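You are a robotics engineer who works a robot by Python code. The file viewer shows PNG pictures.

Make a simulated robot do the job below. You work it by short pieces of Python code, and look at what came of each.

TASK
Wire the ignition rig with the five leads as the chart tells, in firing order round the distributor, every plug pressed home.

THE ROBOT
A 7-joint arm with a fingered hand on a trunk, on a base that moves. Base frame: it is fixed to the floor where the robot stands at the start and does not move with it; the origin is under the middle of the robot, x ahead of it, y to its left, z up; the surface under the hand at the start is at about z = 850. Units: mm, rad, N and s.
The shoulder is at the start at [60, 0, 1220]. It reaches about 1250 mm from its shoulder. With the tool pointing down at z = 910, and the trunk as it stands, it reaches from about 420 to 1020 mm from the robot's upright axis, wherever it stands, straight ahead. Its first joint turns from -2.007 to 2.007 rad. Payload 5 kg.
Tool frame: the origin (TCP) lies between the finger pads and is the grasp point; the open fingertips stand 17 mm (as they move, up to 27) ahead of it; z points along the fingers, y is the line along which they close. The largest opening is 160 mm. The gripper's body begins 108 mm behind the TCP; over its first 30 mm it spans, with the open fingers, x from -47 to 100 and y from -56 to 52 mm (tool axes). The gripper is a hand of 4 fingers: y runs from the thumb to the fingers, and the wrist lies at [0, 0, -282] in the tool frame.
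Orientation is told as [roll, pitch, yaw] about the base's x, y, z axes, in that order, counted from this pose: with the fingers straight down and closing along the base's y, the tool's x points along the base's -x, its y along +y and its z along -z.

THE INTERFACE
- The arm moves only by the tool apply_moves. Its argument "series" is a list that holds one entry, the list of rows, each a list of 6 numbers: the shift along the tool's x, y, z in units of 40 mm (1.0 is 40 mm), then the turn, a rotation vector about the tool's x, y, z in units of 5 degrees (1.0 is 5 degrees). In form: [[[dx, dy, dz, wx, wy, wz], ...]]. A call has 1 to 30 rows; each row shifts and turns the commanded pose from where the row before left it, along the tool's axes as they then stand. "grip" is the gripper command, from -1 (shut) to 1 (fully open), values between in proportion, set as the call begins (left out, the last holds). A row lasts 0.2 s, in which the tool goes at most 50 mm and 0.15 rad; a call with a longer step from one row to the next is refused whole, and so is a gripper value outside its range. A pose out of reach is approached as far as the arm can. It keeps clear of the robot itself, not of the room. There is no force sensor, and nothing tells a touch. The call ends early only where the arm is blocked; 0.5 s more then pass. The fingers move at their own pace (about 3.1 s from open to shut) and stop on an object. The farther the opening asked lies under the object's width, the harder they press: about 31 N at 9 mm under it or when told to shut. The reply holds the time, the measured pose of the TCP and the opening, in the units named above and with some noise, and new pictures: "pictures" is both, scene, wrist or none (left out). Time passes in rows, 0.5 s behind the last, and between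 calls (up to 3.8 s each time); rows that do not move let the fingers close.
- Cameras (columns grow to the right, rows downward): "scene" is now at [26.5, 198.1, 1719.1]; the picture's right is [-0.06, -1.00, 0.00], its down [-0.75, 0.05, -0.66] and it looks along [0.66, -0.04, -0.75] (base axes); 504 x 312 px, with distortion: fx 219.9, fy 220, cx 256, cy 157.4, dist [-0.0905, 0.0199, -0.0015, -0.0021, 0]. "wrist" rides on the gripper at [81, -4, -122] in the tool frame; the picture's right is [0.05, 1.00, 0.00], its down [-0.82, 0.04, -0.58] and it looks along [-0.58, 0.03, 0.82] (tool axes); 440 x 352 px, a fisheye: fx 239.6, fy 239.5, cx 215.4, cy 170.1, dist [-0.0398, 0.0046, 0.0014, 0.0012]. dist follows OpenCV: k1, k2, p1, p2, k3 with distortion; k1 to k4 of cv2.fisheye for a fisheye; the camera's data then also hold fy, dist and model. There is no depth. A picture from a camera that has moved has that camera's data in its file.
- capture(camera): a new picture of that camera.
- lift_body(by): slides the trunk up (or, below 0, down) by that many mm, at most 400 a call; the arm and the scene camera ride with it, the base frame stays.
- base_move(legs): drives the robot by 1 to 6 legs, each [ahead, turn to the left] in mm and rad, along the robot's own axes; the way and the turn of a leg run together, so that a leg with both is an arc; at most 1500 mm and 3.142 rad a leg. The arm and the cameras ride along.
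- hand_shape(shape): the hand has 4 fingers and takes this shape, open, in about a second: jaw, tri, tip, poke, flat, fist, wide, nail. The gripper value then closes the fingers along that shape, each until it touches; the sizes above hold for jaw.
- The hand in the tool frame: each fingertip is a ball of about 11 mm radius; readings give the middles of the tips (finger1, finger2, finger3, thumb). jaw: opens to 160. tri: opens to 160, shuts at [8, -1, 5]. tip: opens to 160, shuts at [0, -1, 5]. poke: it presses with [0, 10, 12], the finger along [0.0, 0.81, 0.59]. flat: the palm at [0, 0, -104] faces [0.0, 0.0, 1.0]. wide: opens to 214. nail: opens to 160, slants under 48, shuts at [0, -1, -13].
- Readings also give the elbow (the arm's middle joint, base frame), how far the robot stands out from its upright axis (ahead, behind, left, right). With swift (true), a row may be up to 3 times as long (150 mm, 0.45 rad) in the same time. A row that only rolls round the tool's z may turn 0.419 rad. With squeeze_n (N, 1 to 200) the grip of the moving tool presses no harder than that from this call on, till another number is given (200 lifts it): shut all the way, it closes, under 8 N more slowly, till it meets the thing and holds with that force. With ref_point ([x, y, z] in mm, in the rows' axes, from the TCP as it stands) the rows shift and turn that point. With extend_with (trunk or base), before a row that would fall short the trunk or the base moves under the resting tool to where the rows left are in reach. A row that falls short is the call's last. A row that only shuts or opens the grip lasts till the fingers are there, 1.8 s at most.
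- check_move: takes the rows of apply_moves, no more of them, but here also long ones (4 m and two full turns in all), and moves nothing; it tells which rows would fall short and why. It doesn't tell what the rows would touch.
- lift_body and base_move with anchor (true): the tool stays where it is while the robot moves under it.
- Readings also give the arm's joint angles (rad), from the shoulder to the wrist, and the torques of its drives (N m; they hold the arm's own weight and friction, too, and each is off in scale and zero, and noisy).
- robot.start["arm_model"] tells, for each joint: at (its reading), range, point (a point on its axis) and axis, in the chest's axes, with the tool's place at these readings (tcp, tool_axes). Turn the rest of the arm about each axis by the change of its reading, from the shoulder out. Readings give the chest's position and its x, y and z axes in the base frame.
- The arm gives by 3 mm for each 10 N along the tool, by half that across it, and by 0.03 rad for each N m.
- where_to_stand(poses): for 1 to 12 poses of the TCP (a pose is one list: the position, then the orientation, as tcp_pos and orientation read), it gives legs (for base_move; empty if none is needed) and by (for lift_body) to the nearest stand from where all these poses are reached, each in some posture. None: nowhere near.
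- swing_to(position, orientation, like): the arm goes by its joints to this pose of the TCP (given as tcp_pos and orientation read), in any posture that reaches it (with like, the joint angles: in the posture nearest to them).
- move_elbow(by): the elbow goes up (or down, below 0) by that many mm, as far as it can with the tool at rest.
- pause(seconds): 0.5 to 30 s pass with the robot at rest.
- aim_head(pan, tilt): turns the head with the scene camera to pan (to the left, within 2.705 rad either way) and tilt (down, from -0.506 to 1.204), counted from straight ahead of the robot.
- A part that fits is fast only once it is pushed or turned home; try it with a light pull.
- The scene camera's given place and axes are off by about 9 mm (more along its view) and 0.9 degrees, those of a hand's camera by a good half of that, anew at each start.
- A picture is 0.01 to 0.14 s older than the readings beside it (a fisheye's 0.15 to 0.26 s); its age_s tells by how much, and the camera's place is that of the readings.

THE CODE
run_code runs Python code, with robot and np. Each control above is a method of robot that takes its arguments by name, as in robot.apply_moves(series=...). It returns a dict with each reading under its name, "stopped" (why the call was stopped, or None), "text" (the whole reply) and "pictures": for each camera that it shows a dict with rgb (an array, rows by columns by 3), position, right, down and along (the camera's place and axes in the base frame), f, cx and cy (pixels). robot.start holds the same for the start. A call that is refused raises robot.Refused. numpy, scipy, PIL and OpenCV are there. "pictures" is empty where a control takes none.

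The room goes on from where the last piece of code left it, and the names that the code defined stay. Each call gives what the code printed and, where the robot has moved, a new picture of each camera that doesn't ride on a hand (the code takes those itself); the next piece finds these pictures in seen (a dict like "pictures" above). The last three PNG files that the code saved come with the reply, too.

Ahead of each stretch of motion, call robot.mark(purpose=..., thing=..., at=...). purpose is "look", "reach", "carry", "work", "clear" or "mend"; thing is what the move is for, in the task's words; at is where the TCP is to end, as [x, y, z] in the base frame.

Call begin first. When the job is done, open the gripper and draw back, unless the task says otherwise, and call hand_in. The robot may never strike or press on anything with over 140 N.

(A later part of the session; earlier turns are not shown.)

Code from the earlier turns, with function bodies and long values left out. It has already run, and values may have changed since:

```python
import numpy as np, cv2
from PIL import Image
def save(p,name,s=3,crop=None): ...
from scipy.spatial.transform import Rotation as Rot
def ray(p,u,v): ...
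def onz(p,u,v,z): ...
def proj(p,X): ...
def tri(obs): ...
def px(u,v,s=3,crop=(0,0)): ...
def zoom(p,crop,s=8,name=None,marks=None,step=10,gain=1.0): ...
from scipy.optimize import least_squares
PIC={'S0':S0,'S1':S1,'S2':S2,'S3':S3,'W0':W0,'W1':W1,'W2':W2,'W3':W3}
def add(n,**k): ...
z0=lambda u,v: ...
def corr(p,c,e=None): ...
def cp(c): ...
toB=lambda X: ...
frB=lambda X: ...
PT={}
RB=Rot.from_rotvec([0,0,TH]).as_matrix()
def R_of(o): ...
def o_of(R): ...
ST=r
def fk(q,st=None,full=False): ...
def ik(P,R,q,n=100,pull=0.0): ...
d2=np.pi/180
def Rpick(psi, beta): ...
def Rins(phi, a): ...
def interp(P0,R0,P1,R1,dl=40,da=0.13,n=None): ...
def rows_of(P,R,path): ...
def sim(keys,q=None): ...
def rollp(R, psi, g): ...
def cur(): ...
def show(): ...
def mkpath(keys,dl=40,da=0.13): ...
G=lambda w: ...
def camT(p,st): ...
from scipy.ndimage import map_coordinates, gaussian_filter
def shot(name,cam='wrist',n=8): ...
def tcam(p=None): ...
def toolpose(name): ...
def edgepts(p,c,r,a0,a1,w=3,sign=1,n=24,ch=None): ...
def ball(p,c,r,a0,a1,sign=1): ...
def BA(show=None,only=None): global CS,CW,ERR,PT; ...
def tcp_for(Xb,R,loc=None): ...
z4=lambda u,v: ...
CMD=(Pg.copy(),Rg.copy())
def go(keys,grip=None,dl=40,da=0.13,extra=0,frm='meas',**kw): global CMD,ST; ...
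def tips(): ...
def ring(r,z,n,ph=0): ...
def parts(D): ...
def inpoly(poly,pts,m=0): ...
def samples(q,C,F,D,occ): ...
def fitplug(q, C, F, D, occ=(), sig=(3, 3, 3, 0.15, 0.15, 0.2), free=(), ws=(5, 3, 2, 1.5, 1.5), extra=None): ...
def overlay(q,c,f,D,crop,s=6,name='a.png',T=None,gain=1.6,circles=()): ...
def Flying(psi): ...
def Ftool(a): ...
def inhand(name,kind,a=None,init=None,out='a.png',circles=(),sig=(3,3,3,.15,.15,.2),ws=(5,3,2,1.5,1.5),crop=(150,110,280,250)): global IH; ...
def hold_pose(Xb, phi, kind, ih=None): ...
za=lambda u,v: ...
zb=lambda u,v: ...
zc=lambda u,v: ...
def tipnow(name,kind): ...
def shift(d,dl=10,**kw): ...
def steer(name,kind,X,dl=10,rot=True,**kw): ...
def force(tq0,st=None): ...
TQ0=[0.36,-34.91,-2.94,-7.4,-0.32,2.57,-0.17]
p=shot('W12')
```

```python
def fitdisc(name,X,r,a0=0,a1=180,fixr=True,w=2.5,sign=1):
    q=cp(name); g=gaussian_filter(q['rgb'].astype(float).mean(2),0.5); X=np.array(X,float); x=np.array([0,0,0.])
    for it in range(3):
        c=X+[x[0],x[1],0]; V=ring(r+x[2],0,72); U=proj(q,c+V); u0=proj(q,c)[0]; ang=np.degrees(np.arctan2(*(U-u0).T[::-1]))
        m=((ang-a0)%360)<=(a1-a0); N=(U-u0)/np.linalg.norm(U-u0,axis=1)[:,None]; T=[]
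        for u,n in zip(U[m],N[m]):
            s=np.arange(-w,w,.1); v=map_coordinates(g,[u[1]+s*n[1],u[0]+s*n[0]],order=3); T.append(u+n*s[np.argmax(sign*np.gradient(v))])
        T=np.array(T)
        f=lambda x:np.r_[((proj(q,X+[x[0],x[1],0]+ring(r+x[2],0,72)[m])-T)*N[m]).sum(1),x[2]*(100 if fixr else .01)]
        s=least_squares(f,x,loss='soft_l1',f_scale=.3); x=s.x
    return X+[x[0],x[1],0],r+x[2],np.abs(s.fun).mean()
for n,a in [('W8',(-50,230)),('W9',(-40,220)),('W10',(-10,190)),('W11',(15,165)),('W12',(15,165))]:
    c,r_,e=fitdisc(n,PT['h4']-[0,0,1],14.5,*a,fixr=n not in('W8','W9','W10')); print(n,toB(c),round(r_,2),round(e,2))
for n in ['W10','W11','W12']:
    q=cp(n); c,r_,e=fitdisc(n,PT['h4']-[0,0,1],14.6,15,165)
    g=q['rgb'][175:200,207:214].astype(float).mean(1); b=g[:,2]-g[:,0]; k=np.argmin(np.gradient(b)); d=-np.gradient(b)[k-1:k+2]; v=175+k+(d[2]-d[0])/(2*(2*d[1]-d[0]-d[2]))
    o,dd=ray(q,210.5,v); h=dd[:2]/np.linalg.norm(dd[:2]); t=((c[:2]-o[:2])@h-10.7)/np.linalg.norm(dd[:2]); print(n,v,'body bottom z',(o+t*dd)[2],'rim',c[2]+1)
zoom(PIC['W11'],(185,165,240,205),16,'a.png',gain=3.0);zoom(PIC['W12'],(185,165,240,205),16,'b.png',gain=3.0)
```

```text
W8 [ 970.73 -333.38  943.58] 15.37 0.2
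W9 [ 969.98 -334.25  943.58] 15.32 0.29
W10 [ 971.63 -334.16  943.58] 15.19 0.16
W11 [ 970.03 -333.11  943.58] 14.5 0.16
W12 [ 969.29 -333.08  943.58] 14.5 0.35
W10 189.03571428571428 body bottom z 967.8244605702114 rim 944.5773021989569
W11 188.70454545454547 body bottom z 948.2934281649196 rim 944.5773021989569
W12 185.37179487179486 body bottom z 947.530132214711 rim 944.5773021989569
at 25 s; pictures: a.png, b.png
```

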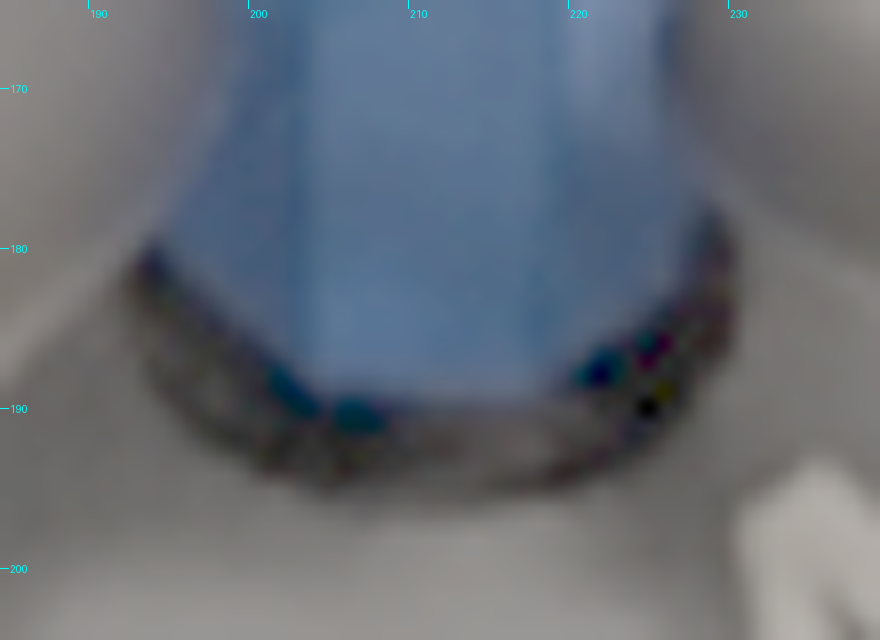

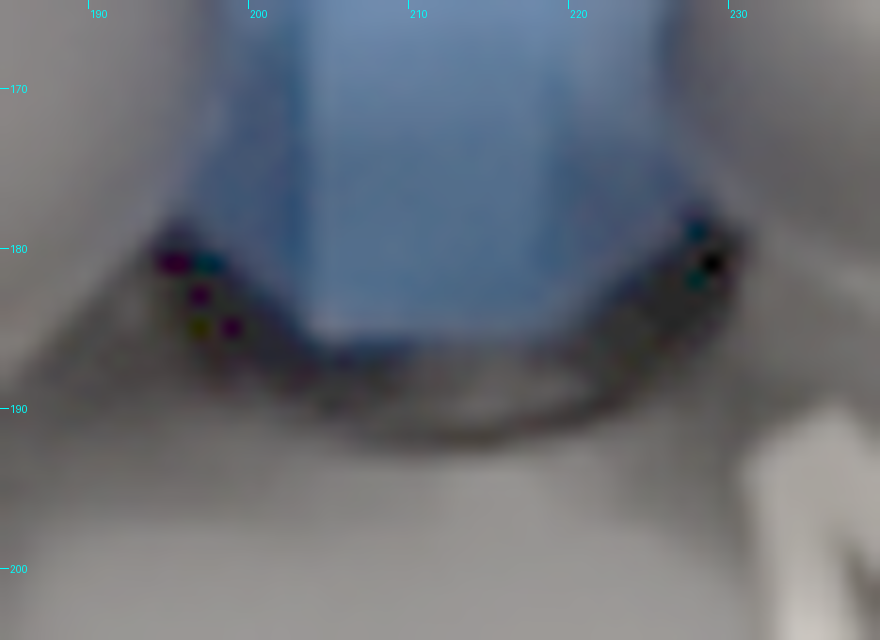

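```python
def bodyz(n,hole,col=(-1,0,1),v0=175,v1=200):
    q=cp(n); c,r_,e=fitdisc(n,PT[hole]-[0,0,1],15.1,15,165)
    g=q['rgb'][v0:v1,208:215].astype(float).mean(1); b=g@np.array(col); k=np.argmin(np.gradient(b)); d=-np.gradient(b)[k-1:k+2]; v=v0+k+(d[2]-d[0])/(2*(2*d[1]-d[0]-d[2]))
    o,dd=ray(q,211,v); h=dd[:2]/np.linalg.norm(dd[:2]); t=((c[:2]-o[:2])@h-10.7)/np.linalg.norm(dd[:2]); print(n,round(v,2),'body bottom over rim',round((o+t*dd)[2]-c[2]-1,2),'disc',toB(c),round(e,2))
robot.mark(purpose='work',thing='light pull on blue plug in cylinder 4',at=[float(v) for v in cur()[0]])
shift([0,0,16],dl=6)
p=shot('W13'); zoom(p,(150,120,280,240),7,'a.png',gain=2.0); print(toB(tipnow('W13','S')[0]),force(TQ0))
for n in ['W11','W12','W13']: bodyz(n,'h4')
```

```text
t 25.6 stop None tcpB [ 962.26 -328.02  964.5 ] grip 22.5 q [-0.279, 0.929, -0.152, 2.014, -2.175, 1.059, -1.676] tips [[30.1, 96.8, 3.9], [0.1, 17.0, 5.2], [-30.5, 98.9, 2.9], [0.1, -20.6, 1.7]] tq [2.13, -40.41, -5.92, -10.79, -0.33, 5.2, -0.19]
   off aim [-3.13  1.69 -0.04] [ 0.19  0.12 -0.15]
[ 968.53 -331.88  913.68] [-1.66  2.17 -8.45]
W11 188.79 body bottom over rim 2.72 disc [ 970.64 -333.55  943.58] 0.23
W12 185.4 body bottom over rim 2.13 disc [ 969.94 -333.4   943.58] 0.48
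W13 185.56 body bottom over rim 2.55 disc [ 970.23 -333.3   943.58] 0.45
at 26 s; pictures: scene, a.png
```

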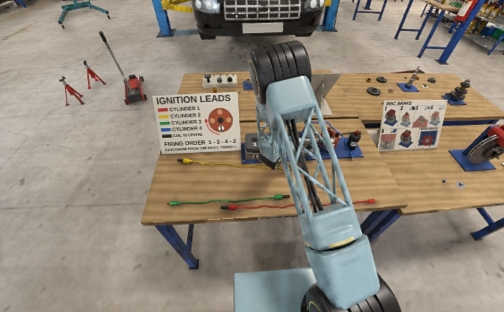

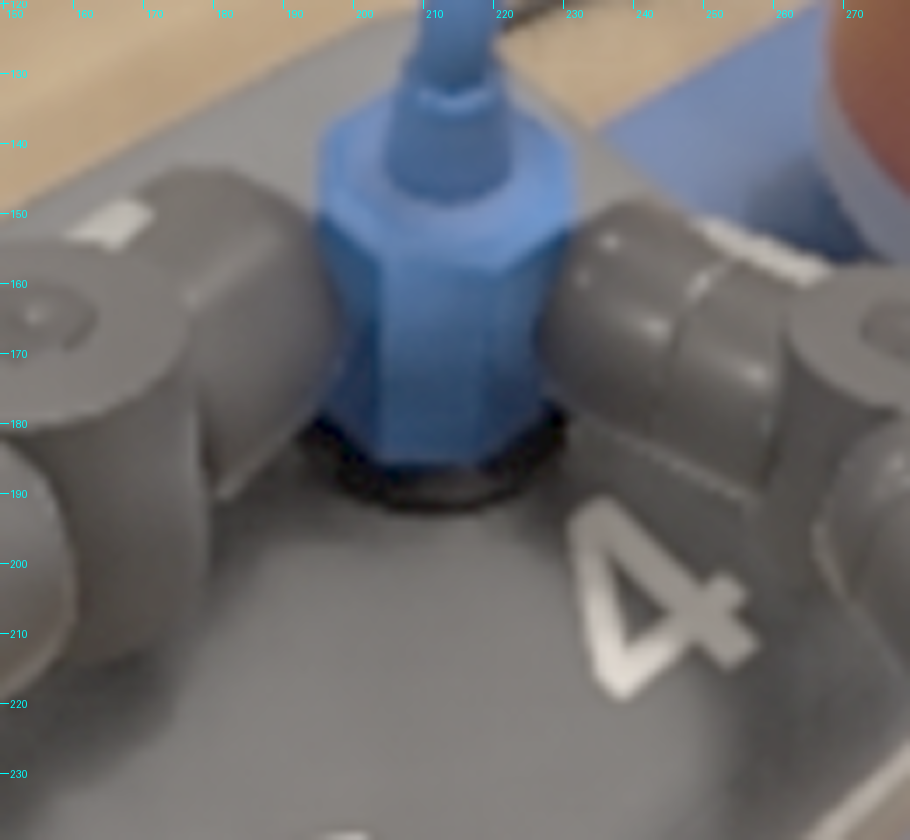

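```python
save(PIC['W13'],'w.png',3)
s=shot('S13','scene'); zoom(s,(260,100,390,220),8,'s.png',gain=1.2)
```

```text
at 26 s; pictures: w.png, s.png
```

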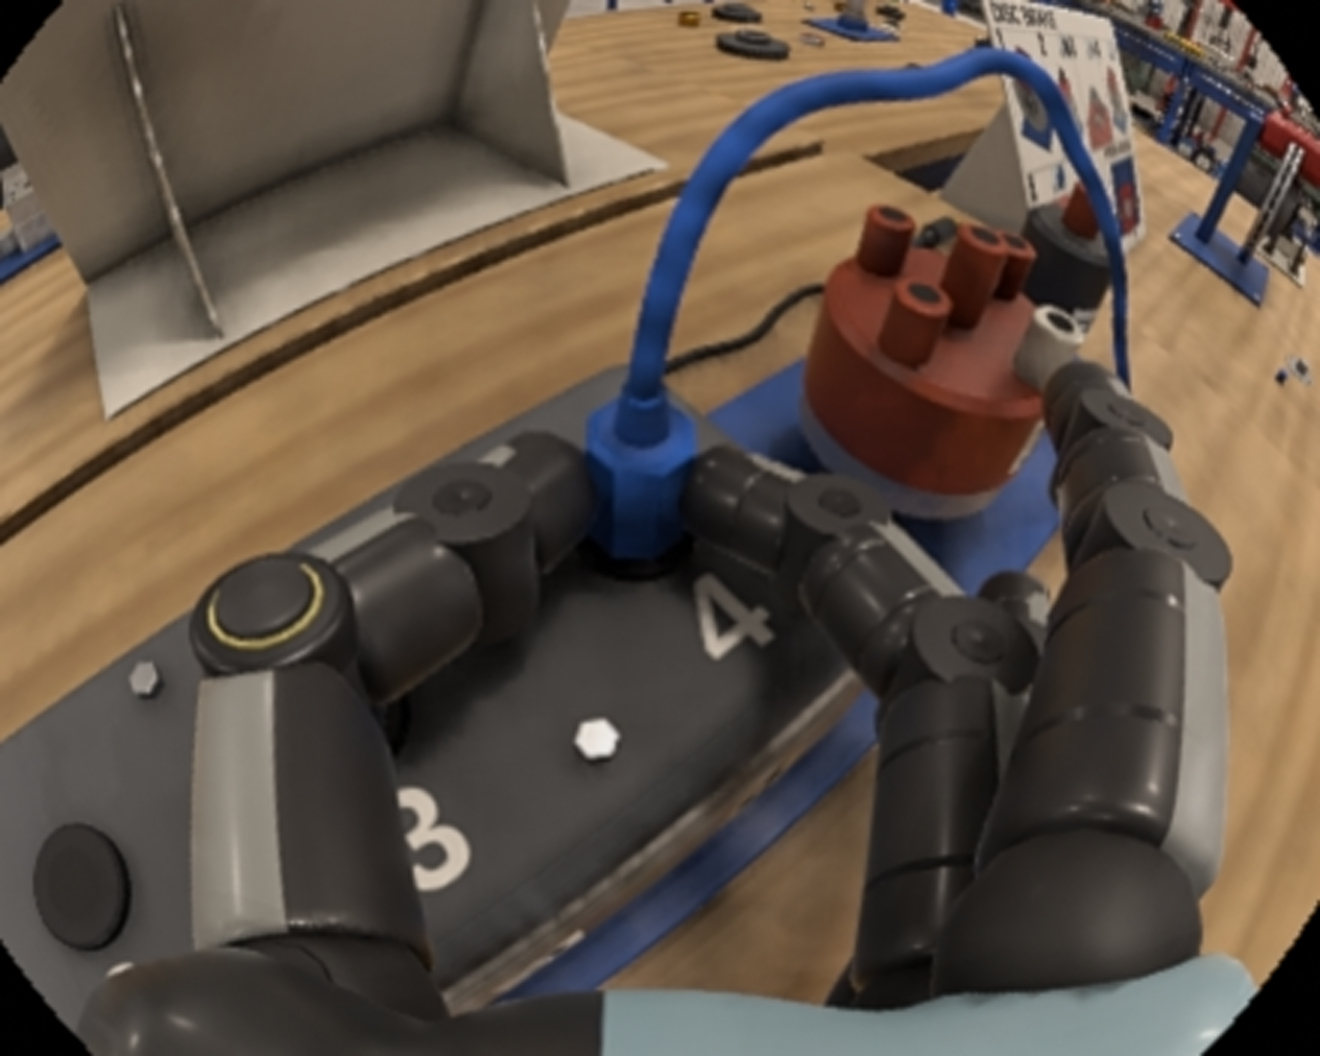

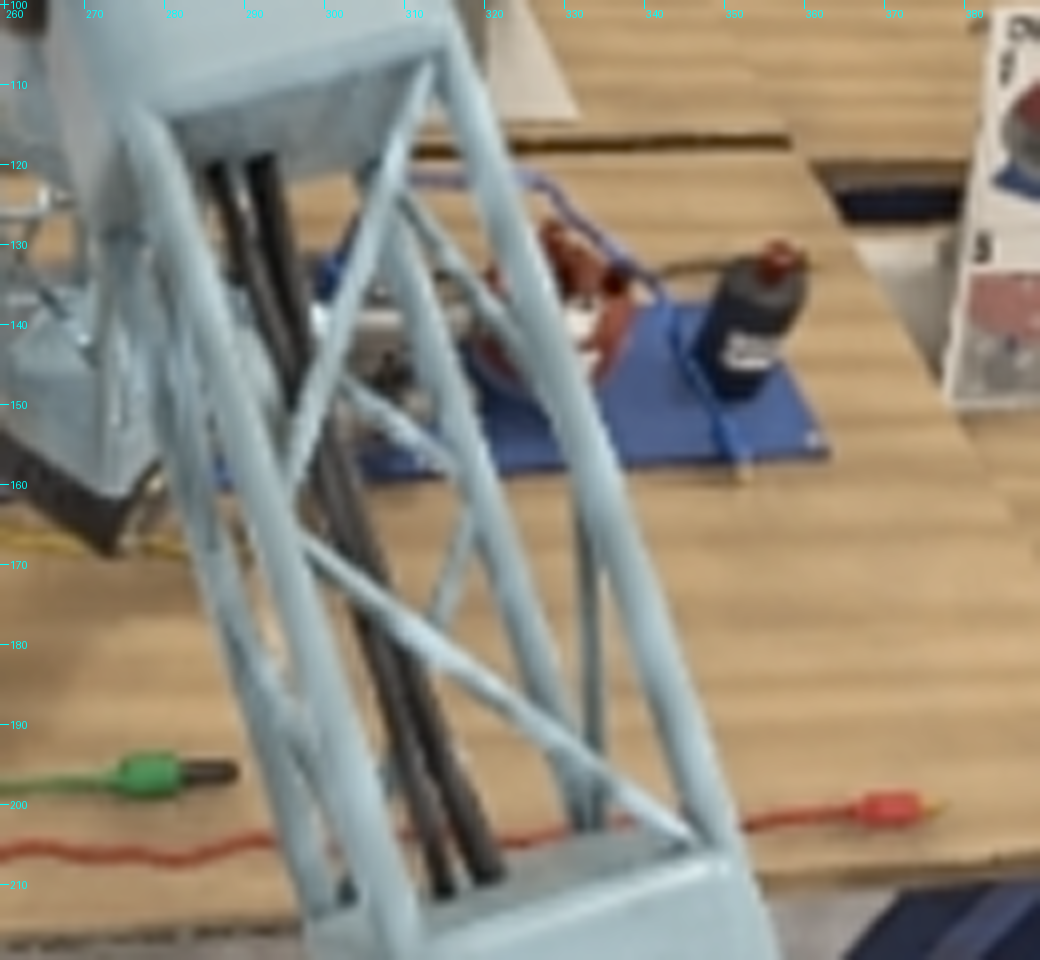

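```python
q=tcam()
def onx(u,v,x): o,d=ray(q,*px(u,v)); return o+d*(x-o[0])/d[0]
for n,a in [('f2 dip',(836,498,11)),('f2 pip',(975,640,12)),('th ip',(463,495,14)),('th mcp',(262,598,16)),('f1 dip',(1122,410,41)),('f1 pip',(1167,525,42)),('f1 mcp',(1070,930,38)),('th base',(320,970,16))]: print(n,onx(*a))
zs=lambda u,v:px(u,v,8,(260,100)); S=cp('S13'); W=cp('W13')
cw=np.array([px(*a) for a in [(645,390),(660,290),(700,190),(760,115),(830,85),(920,85),(990,62),(1040,85),(1090,180),(1117,270),(1122,380)]])
from scipy.interpolate import interp1d
cwd=interp1d(np.arange(len(cw)),cw,axis=0)(np.linspace(0,len(cw)-1,300))
for a in [(345,235),(420,178),(480,180),(535,182),(600,240),(655,288),(675,335),(700,385),(725,425)]:
    R_=[tri([(S,*zs(*a)),(W,*u)]) for u in cwd]; k=np.argmin([r_[1][0] for r_ in R_]); print(a,toB(R_[k][0]),R_[k][1],k)
print('tip',toB(onz(S,*zs(742,480),852)),'body',[toB(onz(S,*zs(735,445),z)) for z in (865,875,885)])
print(toB(onz(S,*zs(830,460),851)),toB(onz(S,*zs(620,468),851)),toB(onz(S,*zs(778,252),968)))
```

```text
f2 dip [11.   37.11 -9.55]
f2 pip [ 12.    52.67 -48.96]
th ip [ 14.   -32.44 -18.64]
th mcp [ 16.   -58.21 -50.9 ]
f1 dip [ 41.    89.24 -18.43]
f1 pip [ 42.    71.65 -57.34]
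f1 mcp [  38.     32.39 -107.15]
th base [  16.    -31.87 -104.2 ]
(345, 235) [ 901.39 -305.61 1064.97] [0.0, 0.0] 275
(420, 178) [ 989.22 -378.01 1029.47] [0.2, 0.2] 89
(480, 180) [1078.83 -458.67  949.86] [0.0, 0.0] 60
(535, 182) [1162.1  -541.48  874.83] [0.0, 0.0] 53
(600, 240) [ 941.36 -481.13 1017.05] [0.1, 0.1] 242
(655, 288) [ 931.67 -523.1   984.14] [0.1, 0.1] 266
(675, 335) [ 920.17 -541.9   953.96] [0.4, 0.4] 284
(700, 385) [ 2218.76 -1518.27  -520.84] [0.5, 0.5] 6
(725, 425) [ 2741.94 -2007.73 -1237.53] [0.7, 0.7] 2
tip [ 882.36 -608.51  852.  ] body [array([ 901.98, -606.28,  865.  ]), array([ 893.53, -599.61,  875.  ]), array([ 885.08, -592.94,  885.  ])]
[ 896.15 -677.39  851.  ] [ 899.18 -529.06  851.  ] [ 976.78 -628.27  968.  ]
at 26 s; pictures: none, as the robot has not moved
```

```python
def chain(pts,n=5):
    out=[]
    for a,b in zip(pts[:-1],pts[1:]):
        for t in np.linspace(0,1,n): out.append(np.array(a)*(1-t)+np.array(b)*t)
    return out
def handmodel(w=34,idle='both'):
    h=w/2; M={}
    M['f2tip']=[np.array([0,h+10,5,11])]; M['thtip']=[np.array([0,-h-13.5,4,13])]
    M['f2']=chain([(0,h+27,-9,13.5),(0,h+42,-49,15),(0,35,-107,18)]); M['th']=chain([(0,-h-22,-18,17),(0,-h/2-53,-51,20),(0,-35,-108,26)])
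    for nm,x in [('f1',30),('f3',-30)]:
        M[nm]=[]
        if idle!='open': M[nm]+=chain([(x,97,4,11),(x,89,-18,13),(x,72,-57,15),(x,35,-107,18)])
        if idle!='shut': M[nm]+=chain([(x,124,-14,11),(x,109,-32,13),(x,82,-65,15),(x,35,-107,18)])
    M['palm']=[np.array([x,y,z,22]) for x in(-27,0,27) for y in(-35,0,32) for z in(-126,-146)]+chain([(0,0,-170,45),(0,0,-282,50)])
    M['cam']=[np.array([x,y,-123,15]) for x in(60,85) for y in(-16,8)]
    return {k:np.array(v) for k,v in M.items()}
SC={'table':('box',(600,1190,-780,420,0,850.5)),'plate':('box',(899,1043,-677,-25,850,857)),'block':('box',(915,1026,-380,-48,850,944)),
 'dist':('cyl',(970,-482,53,947)),'coil':('cyl',(975,-628,25,950)),'coilT':('cyl',(975,-628,9,968)),'tcT':('cyl',(970,-482,9,980))}
for n in ['t1','tB','tL','tR']: SC[n+'T']=('cyl',(*toB(PT[n])[:2],9,968))
def sdist(X,o):
    k,a=o
    if k=='box':
        lo=np.array(a[::2]);hi=np.array(a[1::2]); d=np.maximum(lo-X,X-hi); return np.linalg.norm(np.maximum(d,0),axis=1)+np.minimum(d.max(1),0)
    d=np.stack([np.hypot(X[:,0]-a[0],X[:,1]-a[1])-a[2],X[:,2]-a[3]],1); return np.linalg.norm(np.maximum(d,0),axis=1)+np.minimum(d.max(1),0)
def clear(P,R,w=34,idle='both',skip=(),n=3):
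    out=[]
    for k,V in handmodel(w,idle).items():
        X=(P+V[:,:3]@R.T)@RB
        for s,o in SC.items():
            if s not in skip: out.append((round(float((sdist(X,o)-V[:,3]).min()),1),k,s))
    return sorted(out)[:n]
SC['p4']=('cyl',(970.5,-333.3,11.5,987))
def Rgrasp(pB,roll,a):
    # plug axis pB (bench); hand comes from the plug's upper side, rolled about the plug axis
    e3=frB(pB)/np.linalg.norm(pB); e1=np.array([0,0,1.])-e3*e3[2]; e1/=np.linalg.norm(e1); e1=Rot.from_rotvec(e3*roll*d2).apply(e1)
    return np.stack([e1,np.cross(e3,e1),e3],1)@Ftool(a).T
pB=np.array([-38,-66,-102.]);pB/=np.linalg.norm(pB); cB=np.array([882,-608,852])-pB*31
for roll in range(-90,91,15):
    R=Rgrasp(pB,roll,72); P=tcp_for(cB,R); z=toB(R[:,2]); qq,e=ik(P,R,[.3,.9,.2,1.9,.5,-.8,1.],60,.1)
    print(roll,'heading',round(np.degrees(np.arctan2(z[1],z[0]))),'tilt',round(np.degrees(np.arccos(-z[2]))),clear(P,R),qq,round(e,2))
```

```text
-90 heading 161 tilt 76 [(-77.6, 'f3', 'table'), (-49.5, 'f1', 'dist'), (-31.8, 'f1', 'table')] [ 0.59  1.65  1.06  0.33 -0.94  1.96 -0.69] 0.77
-75 heading 149 tilt 67 [(-70.7, 'f3', 'table'), (-30.4, 'f1', 'dist'), (-27.9, 'f1', 'table')] [ 0.64  1.65  1.09  0.33 -0.88  1.96 -0.58] 0.59
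-60 heading 137 tilt 58 [(-59.3, 'f3', 'table'), (-34.7, 'f2', 'coil'), (-31.2, 'f3', 'coil')] [ 0.69  1.66  1.13  0.33 -0.81  1.95 -0.45] 0.4
-45 heading 122 tilt 49 [(-44.3, 'f3', 'table'), (-36.1, 'f3', 'coil'), (-33.2, 'f2', 'coil')] [ 0.74  1.65  1.11  0.33 -0.69  1.97 -0.35] 0.21
-30 heading 105 tilt 42 [(-35.2, 'f3', 'coil'), (-34.6, 'f1', 'coil'), (-31.1, 'f3', 'table')] [ 0.94  1.53  1.03  0.74 -0.51  1.67 -0.17] 0.0
-15 heading 84 tilt 37 [(-34.0, 'f1', 'coil'), (-19.4, 'f3', 'coil'), (-18.0, 'f1', 'coilT')] [ 1.16  1.49  1.16  1.11 -0.63  1.32  0.05] 0.0
0 heading 60 tilt 35 [(-37.2, 'f1', 'coil'), (-21.2, 'f1', 'coilT'), (-7.5, 'f3', 'plate')] [ 1.32  1.47  1.22  1.39 -0.77  0.99  0.26] 0.0
15 heading 36 tilt 37 [(-26.5, 'f1', 'coil'), (-10.5, 'f1', 'coilT'), (7.5, 'f3', 'plate')] [ 1.41  1.42  1.18  1.62 -0.94  0.64  0.51] 0.0
30 heading 15 tilt 42 [(-9.1, 'f1', 'coil'), (5.4, 'thtip', 'table'), (6.9, 'f1', 'coilT')] [ 1.35  1.2   0.92  1.81 -1.16  0.14  0.96] 0.0
45 heading -2 tilt 49 [(1.6, 'thtip', 'table'), (7.1, 'thtip', 'plate'), (8.3, 'th', 'table')] [ 0.82  0.92  0.21  1.96 -0.74 -0.55  1.06] 0.0
60 heading -17 tilt 58 [(-1.3, 'thtip', 'table'), (-0.6, 'thtip', 'plate'), (2.0, 'th', 'table')] [ 0.61  0.94  0.05  2.06 -0.31 -0.86  0.92] 0.0
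75 heading -29 tilt 67 [(-7.9, 'thtip', 'plate'), (-6.4, 'th', 'table'), (-3.2, 'thtip', 'table')] [ 0.45  1.01 -0.02  2.08  0.03 -1.12  0.91] 0.0
90 heading -41 tilt 76 [(-15.9, 'th', 'table'), (-10.5, 'thtip', 'plate'), (-7.0, 'th', 'plate')] [ 0.26  1.1  -0.1   2.05  0.38 -1.29  1.  ] 0.0
at 26 s; pictures: none, as the robot has not moved
```

```python
def ik3(P,R,q,j3):
    q=np.array(q,float);q[2]=j3;m=[0,1,3,4,5,6]
    for _ in range(60):
        p,Rr,pts,axs=fk(q,full=True)
        e=np.concatenate([(P-p)/300,Rot.from_matrix(R@Rr.T).as_rotvec()]); J=np.concatenate([np.cross(axs,p-pts).T/300,axs.T])[:,m]
        dq=J.T@np.linalg.solve(J@J.T+1e-4*np.eye(6),e); q[m]+=dq*min(1,.3/max(abs(dq).max(),1e-9))
        if np.linalg.norm(e)<1e-4: break
    return q,np.linalg.norm(e)
Rg=Rgrasp(pB,45,72); Pg=tcp_for(cB,Rg)
for j3 in [-1.2,-.9,-.6,-.3,0,.3]:
    qq,e=ik3(Pg,Rg,[0,1,0,2,-3.,.7,-2],j3); print(j3,qq,round(e,3),toB(fk(qq,full=True)[2][3]).round())
P,R=cur(); back=(P-50*R[:,2]+[0,0,5],R); pre=(Pg-90*Rg[:,2],Rg); mid=(frB([840,-450,990]),interp(P,R,Pg,Rg,n=2)[0][1])
rows=rows_of(P,R,mkpath([back,mid,pre,(Pg,Rg)])); print(len(rows),robot.check_move(series=[rows])['text'])
sim([back,mid,pre,(Pg,Rg)])
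```

```text
-1.2 [-0.24  1.52 -1.2   1.96 -3.75  1.43 -0.95] 0.0 [ 702. -154. 1231.]
-0.9 [-0.06  1.21 -0.9   1.96 -3.9   1.19 -1.25] 0.0 [ 685. -237. 1369.]
-0.6 [ 0.16  1.03 -0.6   1.96 -3.97  0.98 -1.48] 0.0 [ 643. -327. 1447.]
-0.3 [ 0.4   0.93 -0.3   1.96 -3.98  0.81 -1.68] 0.0 [ 594. -409. 1484.]
0 [ 0.65  0.9   0.    1.96 -3.94  0.65 -1.9 ] 0.0 [ 540. -483. 1495.]
0.3 [ 0.89  0.93  0.3   1.96 -3.83  0.51 -2.19] 0.0 [ 483. -555. 1484.]
15 would fall short: row 7, 8, 9, 10, 11, 12, 13, 14, 15 (row 7: joint 5 at its end (1 is at the shoulder); short by 24.0 mm and 0.087 rad; another posture of the arm reaches the last pose; with extend_with the robot looks for a place from which the rows are in reach)
fingertips at the last pose, as now bent (base frame): [[1129.0, -216.0, 941.0], [1069.0, -187.0, 888.0], [1112.0, -261.0, 905.0], [1042.0, -163.0, 873.0]]
[ 927. -296.  984.] [-0.37  0.87 -0.17  2.1  -2.11  1.07 -1.66] 0.0 elbow [ 592.  -90. 1508.]
[ 840. -450.  990.] [ 1.01  0.92  0.77  2.4  -2.86  1.15 -2.54] 0.14 elbow [ 453. -566. 1499.]
[ 819. -590.  939.] [ 1.44  1.02  0.88  2.15 -2.86  0.35 -3.  ] 0.488 elbow [ 295. -664. 1455.]
[ 888. -593.  881.] [ 1.28  1.14  0.81  1.98 -2.86  0.37 -3.  ] 0.487 elbow [ 367. -670. 1399.]
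at 26 s; pictures: scene
```

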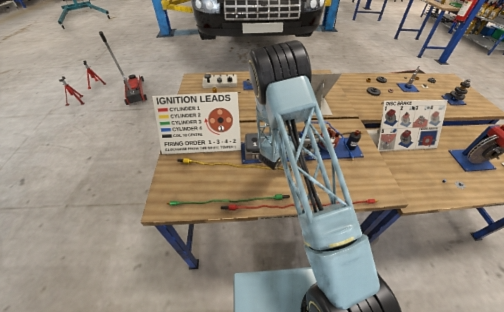

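```python
CAB={'blue':np.array(chain([(970,-333,995,3),(975,-350,1025,3),(975,-400,1045,3),(950,-450,1040,3),(941,-481,1017,3),(932,-523,984,3),(920,-542,954,3),(892,-592,877,9)],6))}
def cabclear(P,R,w=34,idle='both'):
    out=[]
    for k,V in handmodel(w,idle).items():
        X=(P+V[:,:3]@R.T)@RB
        for s,C in CAB.items(): out.append((round(float((np.linalg.norm(X[:,None]-C[None,:,:3],axis=2)-V[:,3:]-C[None,:,3]).min()),1),k,s))
    return sorted(out)[0] if out else None
def simswing(q0,q1,n=12):
    for t in np.linspace(0,1,n+1):
        p,Rr=fk(q0+(q1-q0)*t); print(round(t,2),toB(p).round(),clear(p,Rr,n=1),cabclear(p,Rr))
back=(P-75*R[:,2]+[0,0,15],R); pre=(Pg-110*Rg[:,2],Rg)
qa,_=ik(*back,ST['joint angles']); qb,e=ik3(*pre,[.8,.9,.2,2,-.7,-.5,1.],0.0); print(qa,qb,e)
simswing(qa,qb)
```

```text
[-0.36  0.82 -0.12  2.15 -2.09  1.12 -1.69] [ 0.74  0.71  0.    2.17 -0.9  -0.68  1.25] 1.1237943727266815e-06
0.0 [ 909. -280. 1001.] [(42.9, 'thtip', 'block')] (66.5, 'thtip', 'blue')
0.08 [ 878. -337.  963.] [(13.3, 'thtip', 'block')] (54.4, 'thtip', 'blue')
0.17 [ 843. -380.  927.] [(-0.7, 'f3', 'table')] (71.9, 'th', 'blue')
0.25 [ 809. -409.  896.] [(-36.0, 'f3', 'table')] (118.3, 'th', 'blue')
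0.33 [ 780. -425.  871.] [(-53.1, 'f3', 'table')] (134.0, 'th', 'blue')
0.42 [ 758. -434.  852.] [(-56.6, 'f1', 'table')] (146.5, 'th', 'blue')
0.5 [ 747. -438.  841.] [(-55.5, 'f1', 'table')] (166.2, 'th', 'blue')
0.58 [ 746. -442.  839.] [(-38.7, 'f1', 'table')] (173.5, 'palm', 'blue')
0.67 [ 754. -451.  845.] [(-27.8, 'thtip', 'table')] (140.0, 'f3', 'blue')
0.75 [ 768. -469.  860.] [(-18.6, 'thtip', 'table')] (73.1, 'f3', 'blue')
0.83 [ 784. -497.  883.] [(1.3, 'thtip', 'table')] (22.7, 'f3', 'blue')
0.92 [ 798. -538.  914.] [(32.2, 'thtip', 'table')] (38.9, 'f1', 'blue')
1.0 [ 804. -589.  952.] [(73.1, 'thtip', 'table')] (90.5, 'thtip', 'blue')
at 26 s; pictures: none, as the robot has not moved
```

```python
back=(P-45*R[:,2]+[0,0,12],R)
qm=np.array([0.0,0.50,-0.1,2.0,-2.1,0.35,-1.65]); Pm,Rm=fk(qm); print(toB(Pm))
for p_,r_ in interp(*back,Pm,Rm): print(toB(p_).round(),clear(p_,r_,n=1),cabclear(p_,r_))
qa=sim([back,(Pm,Rm)])
pre=(Pg-150*Rg[:,2],Rg); qb,e=ik3(*pre,[.8,.9,.2,2,-.7,-.5,1.],0.0); print(qb)
simswing(qm,qb)
print(robot.check_move(series=[rows_of(P,R,mkpath([back,(Pm,Rm)]))])['text'])
```

```text
[ 980.98 -390.05 1116.47]
[ 939. -314. 1011.] [(24.4, 'thtip', 'p4')] (26.6, 'thtip', 'blue')
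[ 947. -330. 1032.] [(36.4, 'thtip', 'p4')] (23.6, 'thtip', 'blue')
[ 956. -345. 1053.] [(54.9, 'f2tip', 'p4')] (22.9, 'f2tip', 'blue')
[ 964. -360. 1074.] [(70.6, 'f3', 'block')] (22.2, 'f2tip', 'blue')
[ 973. -375. 1095.] [(84.0, 'f3', 't1T')] (28.0, 'f2tip', 'blue')
[ 981. -390. 1116.] [(91.0, 'f3', 't1T')] (37.8, 'f3', 'blue')
[ 930. -299.  989.] [-0.37  0.86 -0.18  2.1  -2.12  1.06 -1.67] 0.0 elbow [ 590.  -93. 1511.]
[ 981. -390. 1116.] [-0.04  0.5  -0.14  2.   -2.12  0.33 -1.62] 0.0 elbow [ 485. -227. 1637.]
[ 0.78  0.64  0.    2.23 -0.95 -0.68  1.27]
0.0 [ 981. -390. 1116.] [(91.0, 'f3', 't1T')] (37.8, 'f3', 'blue')
0.08 [ 951. -415. 1080.] [(68.9, 'f3', 'block')] (20.5, 'f2tip', 'blue')
0.17 [ 922. -435. 1049.] [(57.0, 'f3', 'block')] (8.2, 'thtip', 'blue')
0.25 [ 894. -449. 1022.] [(55.7, 'thtip', 't1T')] (14.4, 'thtip', 'blue')
0.33 [ 870. -459. 1000.] [(44.9, 'thtip', 't1T')] (39.0, 'thtip', 'blue')
0.42 [ 850. -468.  984.] [(44.8, 'f3', 'block')] (65.0, 'thtip', 'blue')
0.5 [ 833. -476.  972.] [(44.3, 'f3', 'block')] (80.3, 'f3', 'blue')
0.58 [ 820. -486.  965.] [(58.0, 'f3', 'dist')] (56.4, 'f3', 'blue')
0.67 [ 809. -498.  962.] [(42.5, 'f3', 't1T')] (29.2, 'f3', 'blue')
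0.75 [ 801. -514.  962.] [(57.3, 'f1', 't1T')] (42.8, 'f3', 'blue')
0.83 [ 793. -534.  965.] [(78.8, 'f1', 't1T')] (58.4, 'f1', 'blue')
0.92 [ 785. -559.  971.] [(87.2, 'thtip', 'table')] (98.7, 'f1', 'blue')
1.0 [ 774. -588.  978.] [(99.1, 'thtip', 'table')] (127.8, 'thtip', 'blue')
every row is in reach
fingertips at the last pose, as now bent (base frame): [[1030.0, -48.0, 1093.0], [1053.0, 32.0, 1109.0], [1001.0, -12.0, 1054.0], [1068.0, 63.0, 1128.0]]
at 26 s; pictures: scene
```

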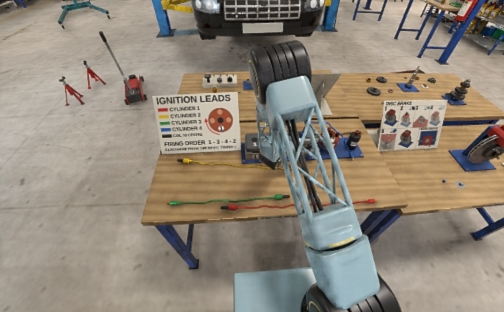

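```python
Pm=frB([865,-340,1065]); _,Rm=fk([0.0,0.36,-0.1,2.25,-2.1,0.35,-1.65])
qa=sim([back,(Pm,Rm)]); pre=(Pg-160*Rg[:,2],Rg); qb,e=ik3(*pre,[.8,.9,.2,2,-.7,-.5,1.],0.0)
simswing(qa,qb,8)
robot.mark(purpose='clear',thing='blue plug in cylinder 4',at=[float(v) for v in Pm])
go([(CMD[0]+[0,0,-2],CMD[1])],grip=G(42),frm='cmd',extra=1)
go([(back[0],back[1],20),(Pm,Rm)],dl=30)
p=shot('W14'); save(p,'w.png',3); print(ST['joint angles'])
simswing(np.array(ST['joint angles']),qb,8)
```

```text
[ 930. -299.  989.] [-0.37  0.86 -0.18  2.1  -2.12  1.06 -1.67] 0.0 elbow [ 590.  -93. 1511.]
[ 865. -340. 1065.] [-0.09  0.43 -0.11  2.25 -2.11  0.41 -1.55] 0.0 elbow [ 452. -214. 1656.]
0.0 [ 865. -340. 1065.] [(97.3, 'thtip', 'p4')] (83.9, 'thtip', 'blue')
0.12 [ 830. -375. 1023.] [(95.0, 'thtip', 'block')] (98.6, 'thtip', 'blue')
0.25 [ 800. -399.  991.] [(79.6, 'f1', 'table')] (110.6, 'th', 'blue')
0.38 [ 779. -416.  968.] [(70.7, 'f1', 'table')] (140.9, 'th', 'blue')
0.5 [ 768. -432.  955.] [(85.0, 'f1', 'table')] (136.6, 'f3', 'blue')
0.62 [ 766. -454.  952.] [(73.8, 'thtip', 'table')] (94.7, 'f3', 'blue')
0.75 [ 768. -485.  956.] [(70.8, 'f3', 't1T')] (62.7, 'f3', 'blue')
0.88 [ 771. -530.  968.] [(83.7, 'thtip', 'table')] (83.1, 'f1', 'blue')
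1.0 [ 766. -588.  985.] [(105.6, 'thtip', 'table')] (137.3, 'thtip', 'blue')
t 26.6 stop None tcpB [ 964.23 -330.22  966.2 ] grip 26.3 q [-0.279, 0.93, -0.154, 2.009, -2.173, 1.059, -1.677] tips [[30.1, 96.8, 3.9], [-0.3, 19.4, 5.0], [-30.5, 98.9, 2.9], [0.0, -24.1, 3.0]] tq [0.74, -34.93, -3.56, -7.37, -0.33, 2.52, -0.15]
   off aim [-1.16 -0.52  3.66] [ 0.09  0.41 -0.05]
t 29.0 stop None tcpB [ 865.76 -338.97 1064.3 ] grip 42.0 q [-0.058, 0.428, -0.066, 2.248, -2.098, 0.428, -1.567] tips [[29.9, 125.6, -15.1], [-0.4, 32.0, 5.7], [-29.9, 122.0, -11.5], [-0.2, -34.6, 3.7]] tq [0.04, -26.05, -0.41, -10.96, -0.62, 1.52, -0.17]
   off aim [ 0.76  1.03 -0.7 ] [0.24 0.11 0.01]
[-0.058, 0.428, -0.066, 2.248, -2.098, 0.428, -1.567]
0.0 [ 867. -339. 1064.] [(95.6, 'thtip', 'p4')] (82.2, 'thtip', 'blue')
0.12 [ 832. -374. 1023.] [(93.4, 'thtip', 'block')] (97.7, 'thtip', 'blue')
0.25 [ 802. -398.  990.] [(78.8, 'f1', 'table')] (109.2, 'th', 'blue')
0.38 [ 781. -415.  968.] [(70.1, 'f1', 'table')] (139.6, 'th', 'blue')
0.5 [ 770. -431.  955.] [(84.8, 'f1', 'table')] (135.1, 'f3', 'blue')
0.62 [ 767. -452.  952.] [(73.5, 'thtip', 'table')] (94.0, 'f3', 'blue')
0.75 [ 770. -484.  956.] [(69.5, 'f3', 't1T')] (61.4, 'f3', 'blue')
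0.88 [ 772. -529.  968.] [(83.7, 'thtip', 'table')] (82.0, 'f1', 'blue')
1.0 [ 767. -587.  985.] [(105.7, 'thtip', 'table')] (136.5, 'thtip', 'blue')
at 29 s; pictures: scene, w.png
```

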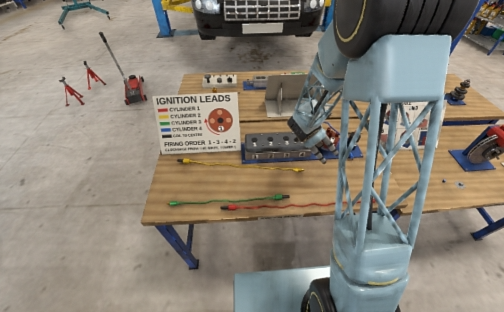

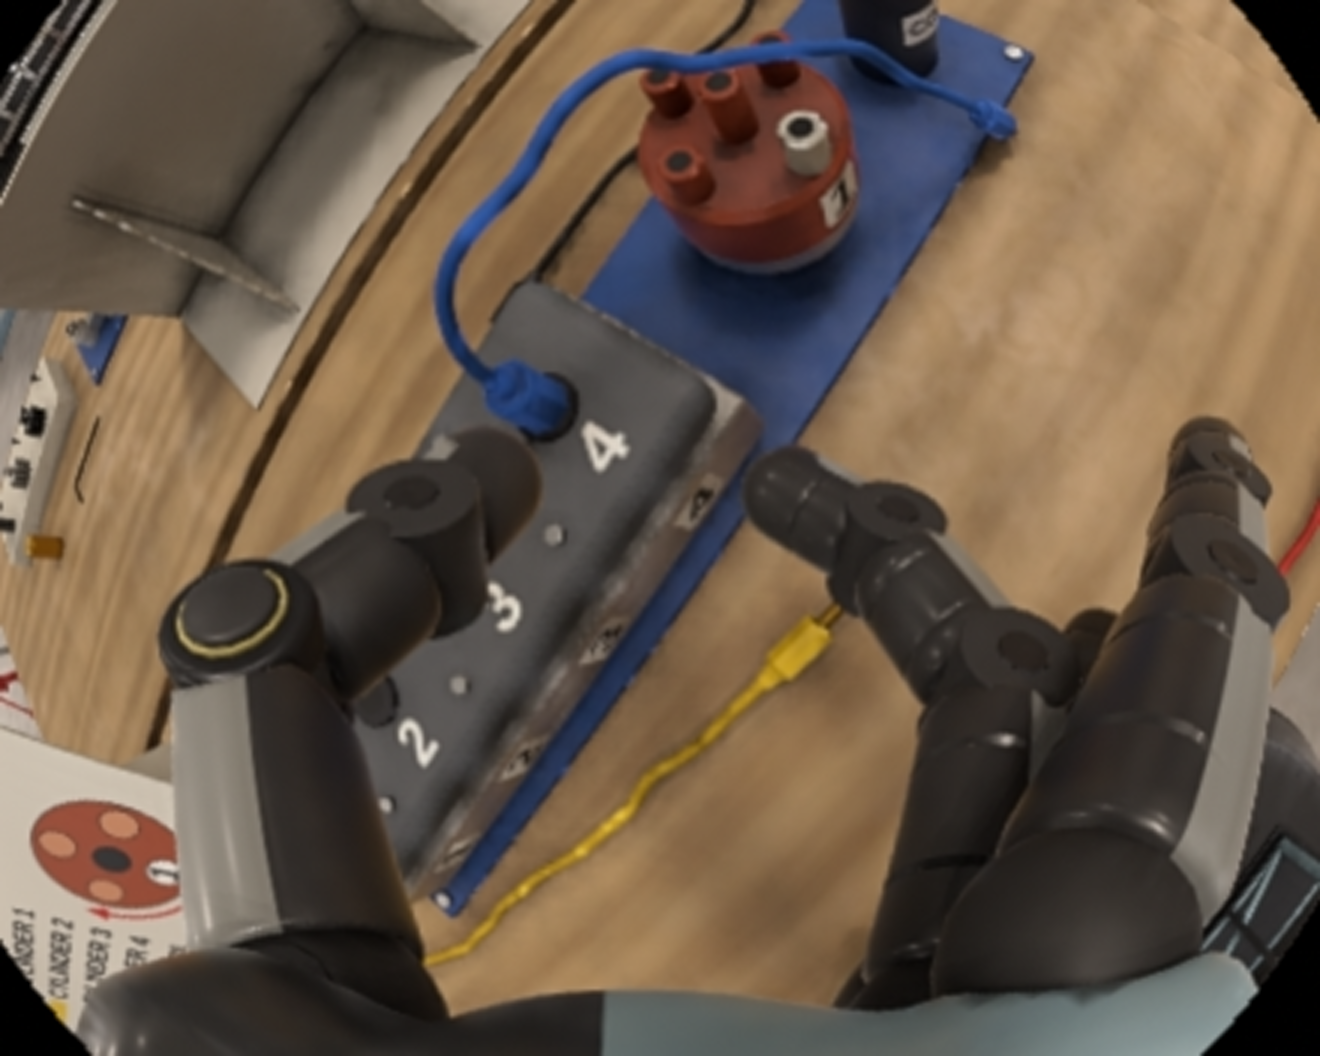

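```python
X,e=tri([(cp('S13'),*zs(735,445)),(cp('W14'),*px(995,120))]); print(toB(X),e)
robot.mark(purpose='reach',thing='blue lead, distributor end',at=[float(v) for v in Pg])
def swing(P,R,like):
    global ST,CMD
    ST=robot.swing_to(position=[float(v) for v in P],orientation=[float(v) for v in o_of(R)],like=[float(v) for v in like]); CMD=(P,R); show()
swing(*pre,qb)
p=shot('W15'); save(p,'w.png',3)
```

```text
[ 890.89 -595.22  876.13] [3.0, 3.0]
t 34.9 stop None tcpB [ 766.51 -589.4   984.5 ] grip 42.0 q [0.812, 0.623, 0.028, 2.244, -0.967, -0.668, 1.265] tips [[29.9, 125.6, -15.1], [-0.4, 32.0, 5.7], [-29.9, 122.0, -11.5], [-0.2, -34.6, 3.7]] tq [0.86, -30.05, 0.94, -7.79, 0.22, -1.38, -0.18]
at 35 s; pictures: scene, w.png
```

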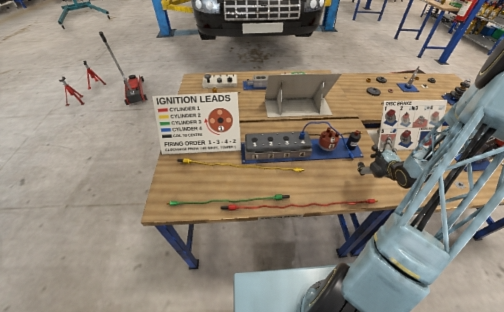

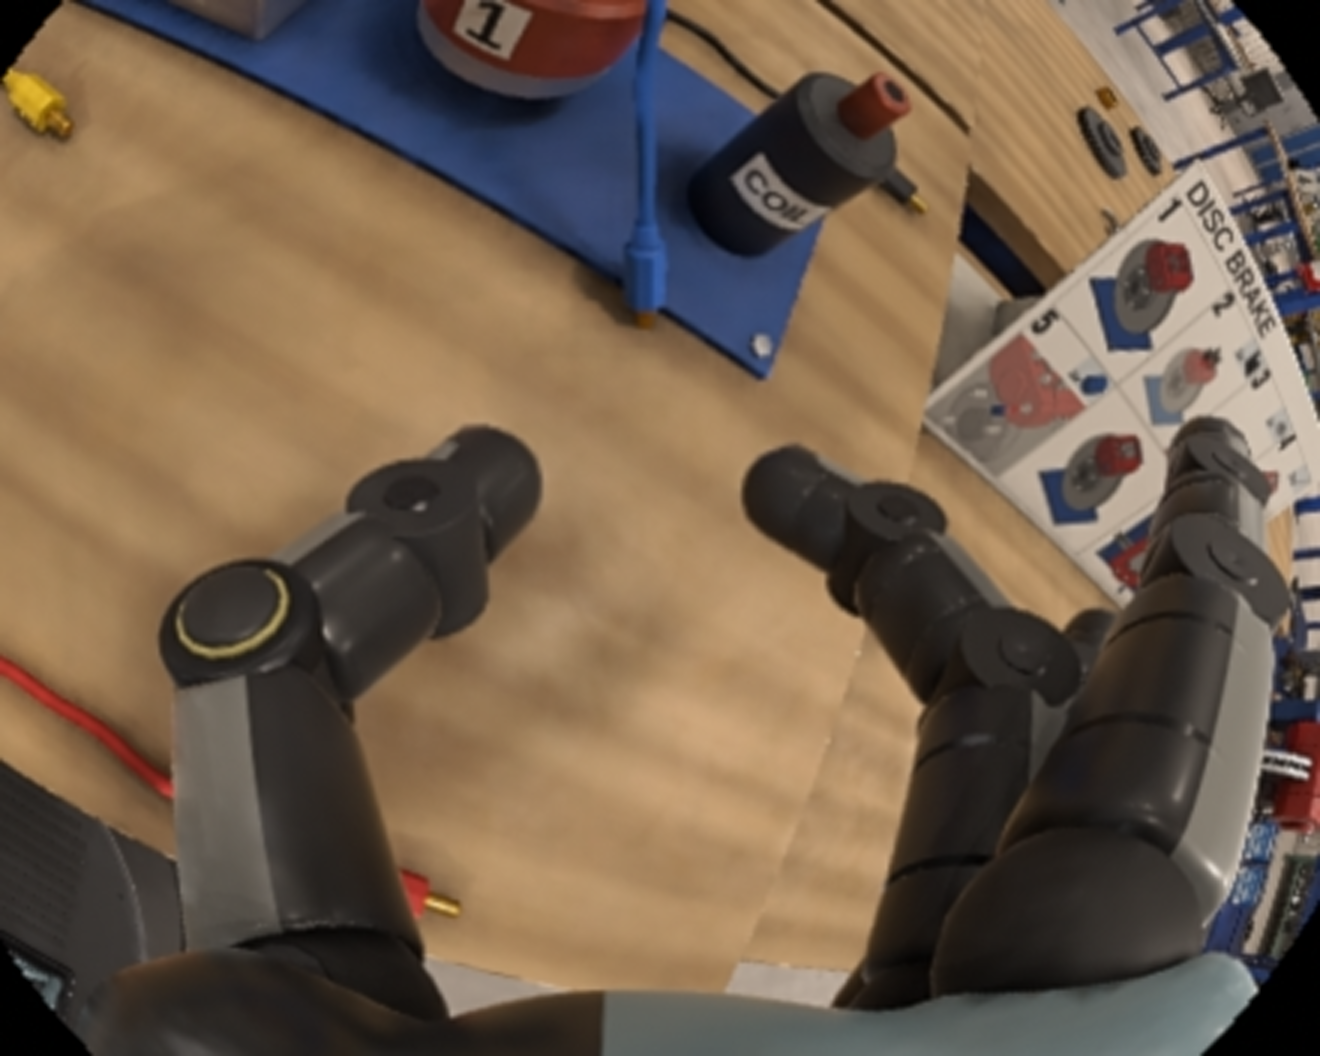

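```python
s=shot('S15','scene')
def montage(ims,name):
    W_=sum(i.width for i in ims);H=max(i.height for i in ims); m=Image.new('RGB',(W_,H)); x=0
    for i in ims: m.paste(i,(x,0)); x+=i.width
    m.save(name)
montage([zoom(PIC['W15'],(195,55,240,120),12,gain=1.5,step=5),zoom(PIC['W14'],(305,10,355,60),14,gain=1.5,step=5)],'a.png')
montage([zoom(PIC['W14'],(240,190,290,240),13,gain=1.2,step=5),zoom(PIC['W15'],(265,15,320,80),12,gain=1.5,step=5)],'b.png')
montage([zoom(PIC['W14'],(200,0,300,70),8,gain=1.3),zoom(s,(290,110,370,170),9,gain=1.3)],'c.png')
```

```text
at 35 s; pictures: a.png, b.png, c.png
```

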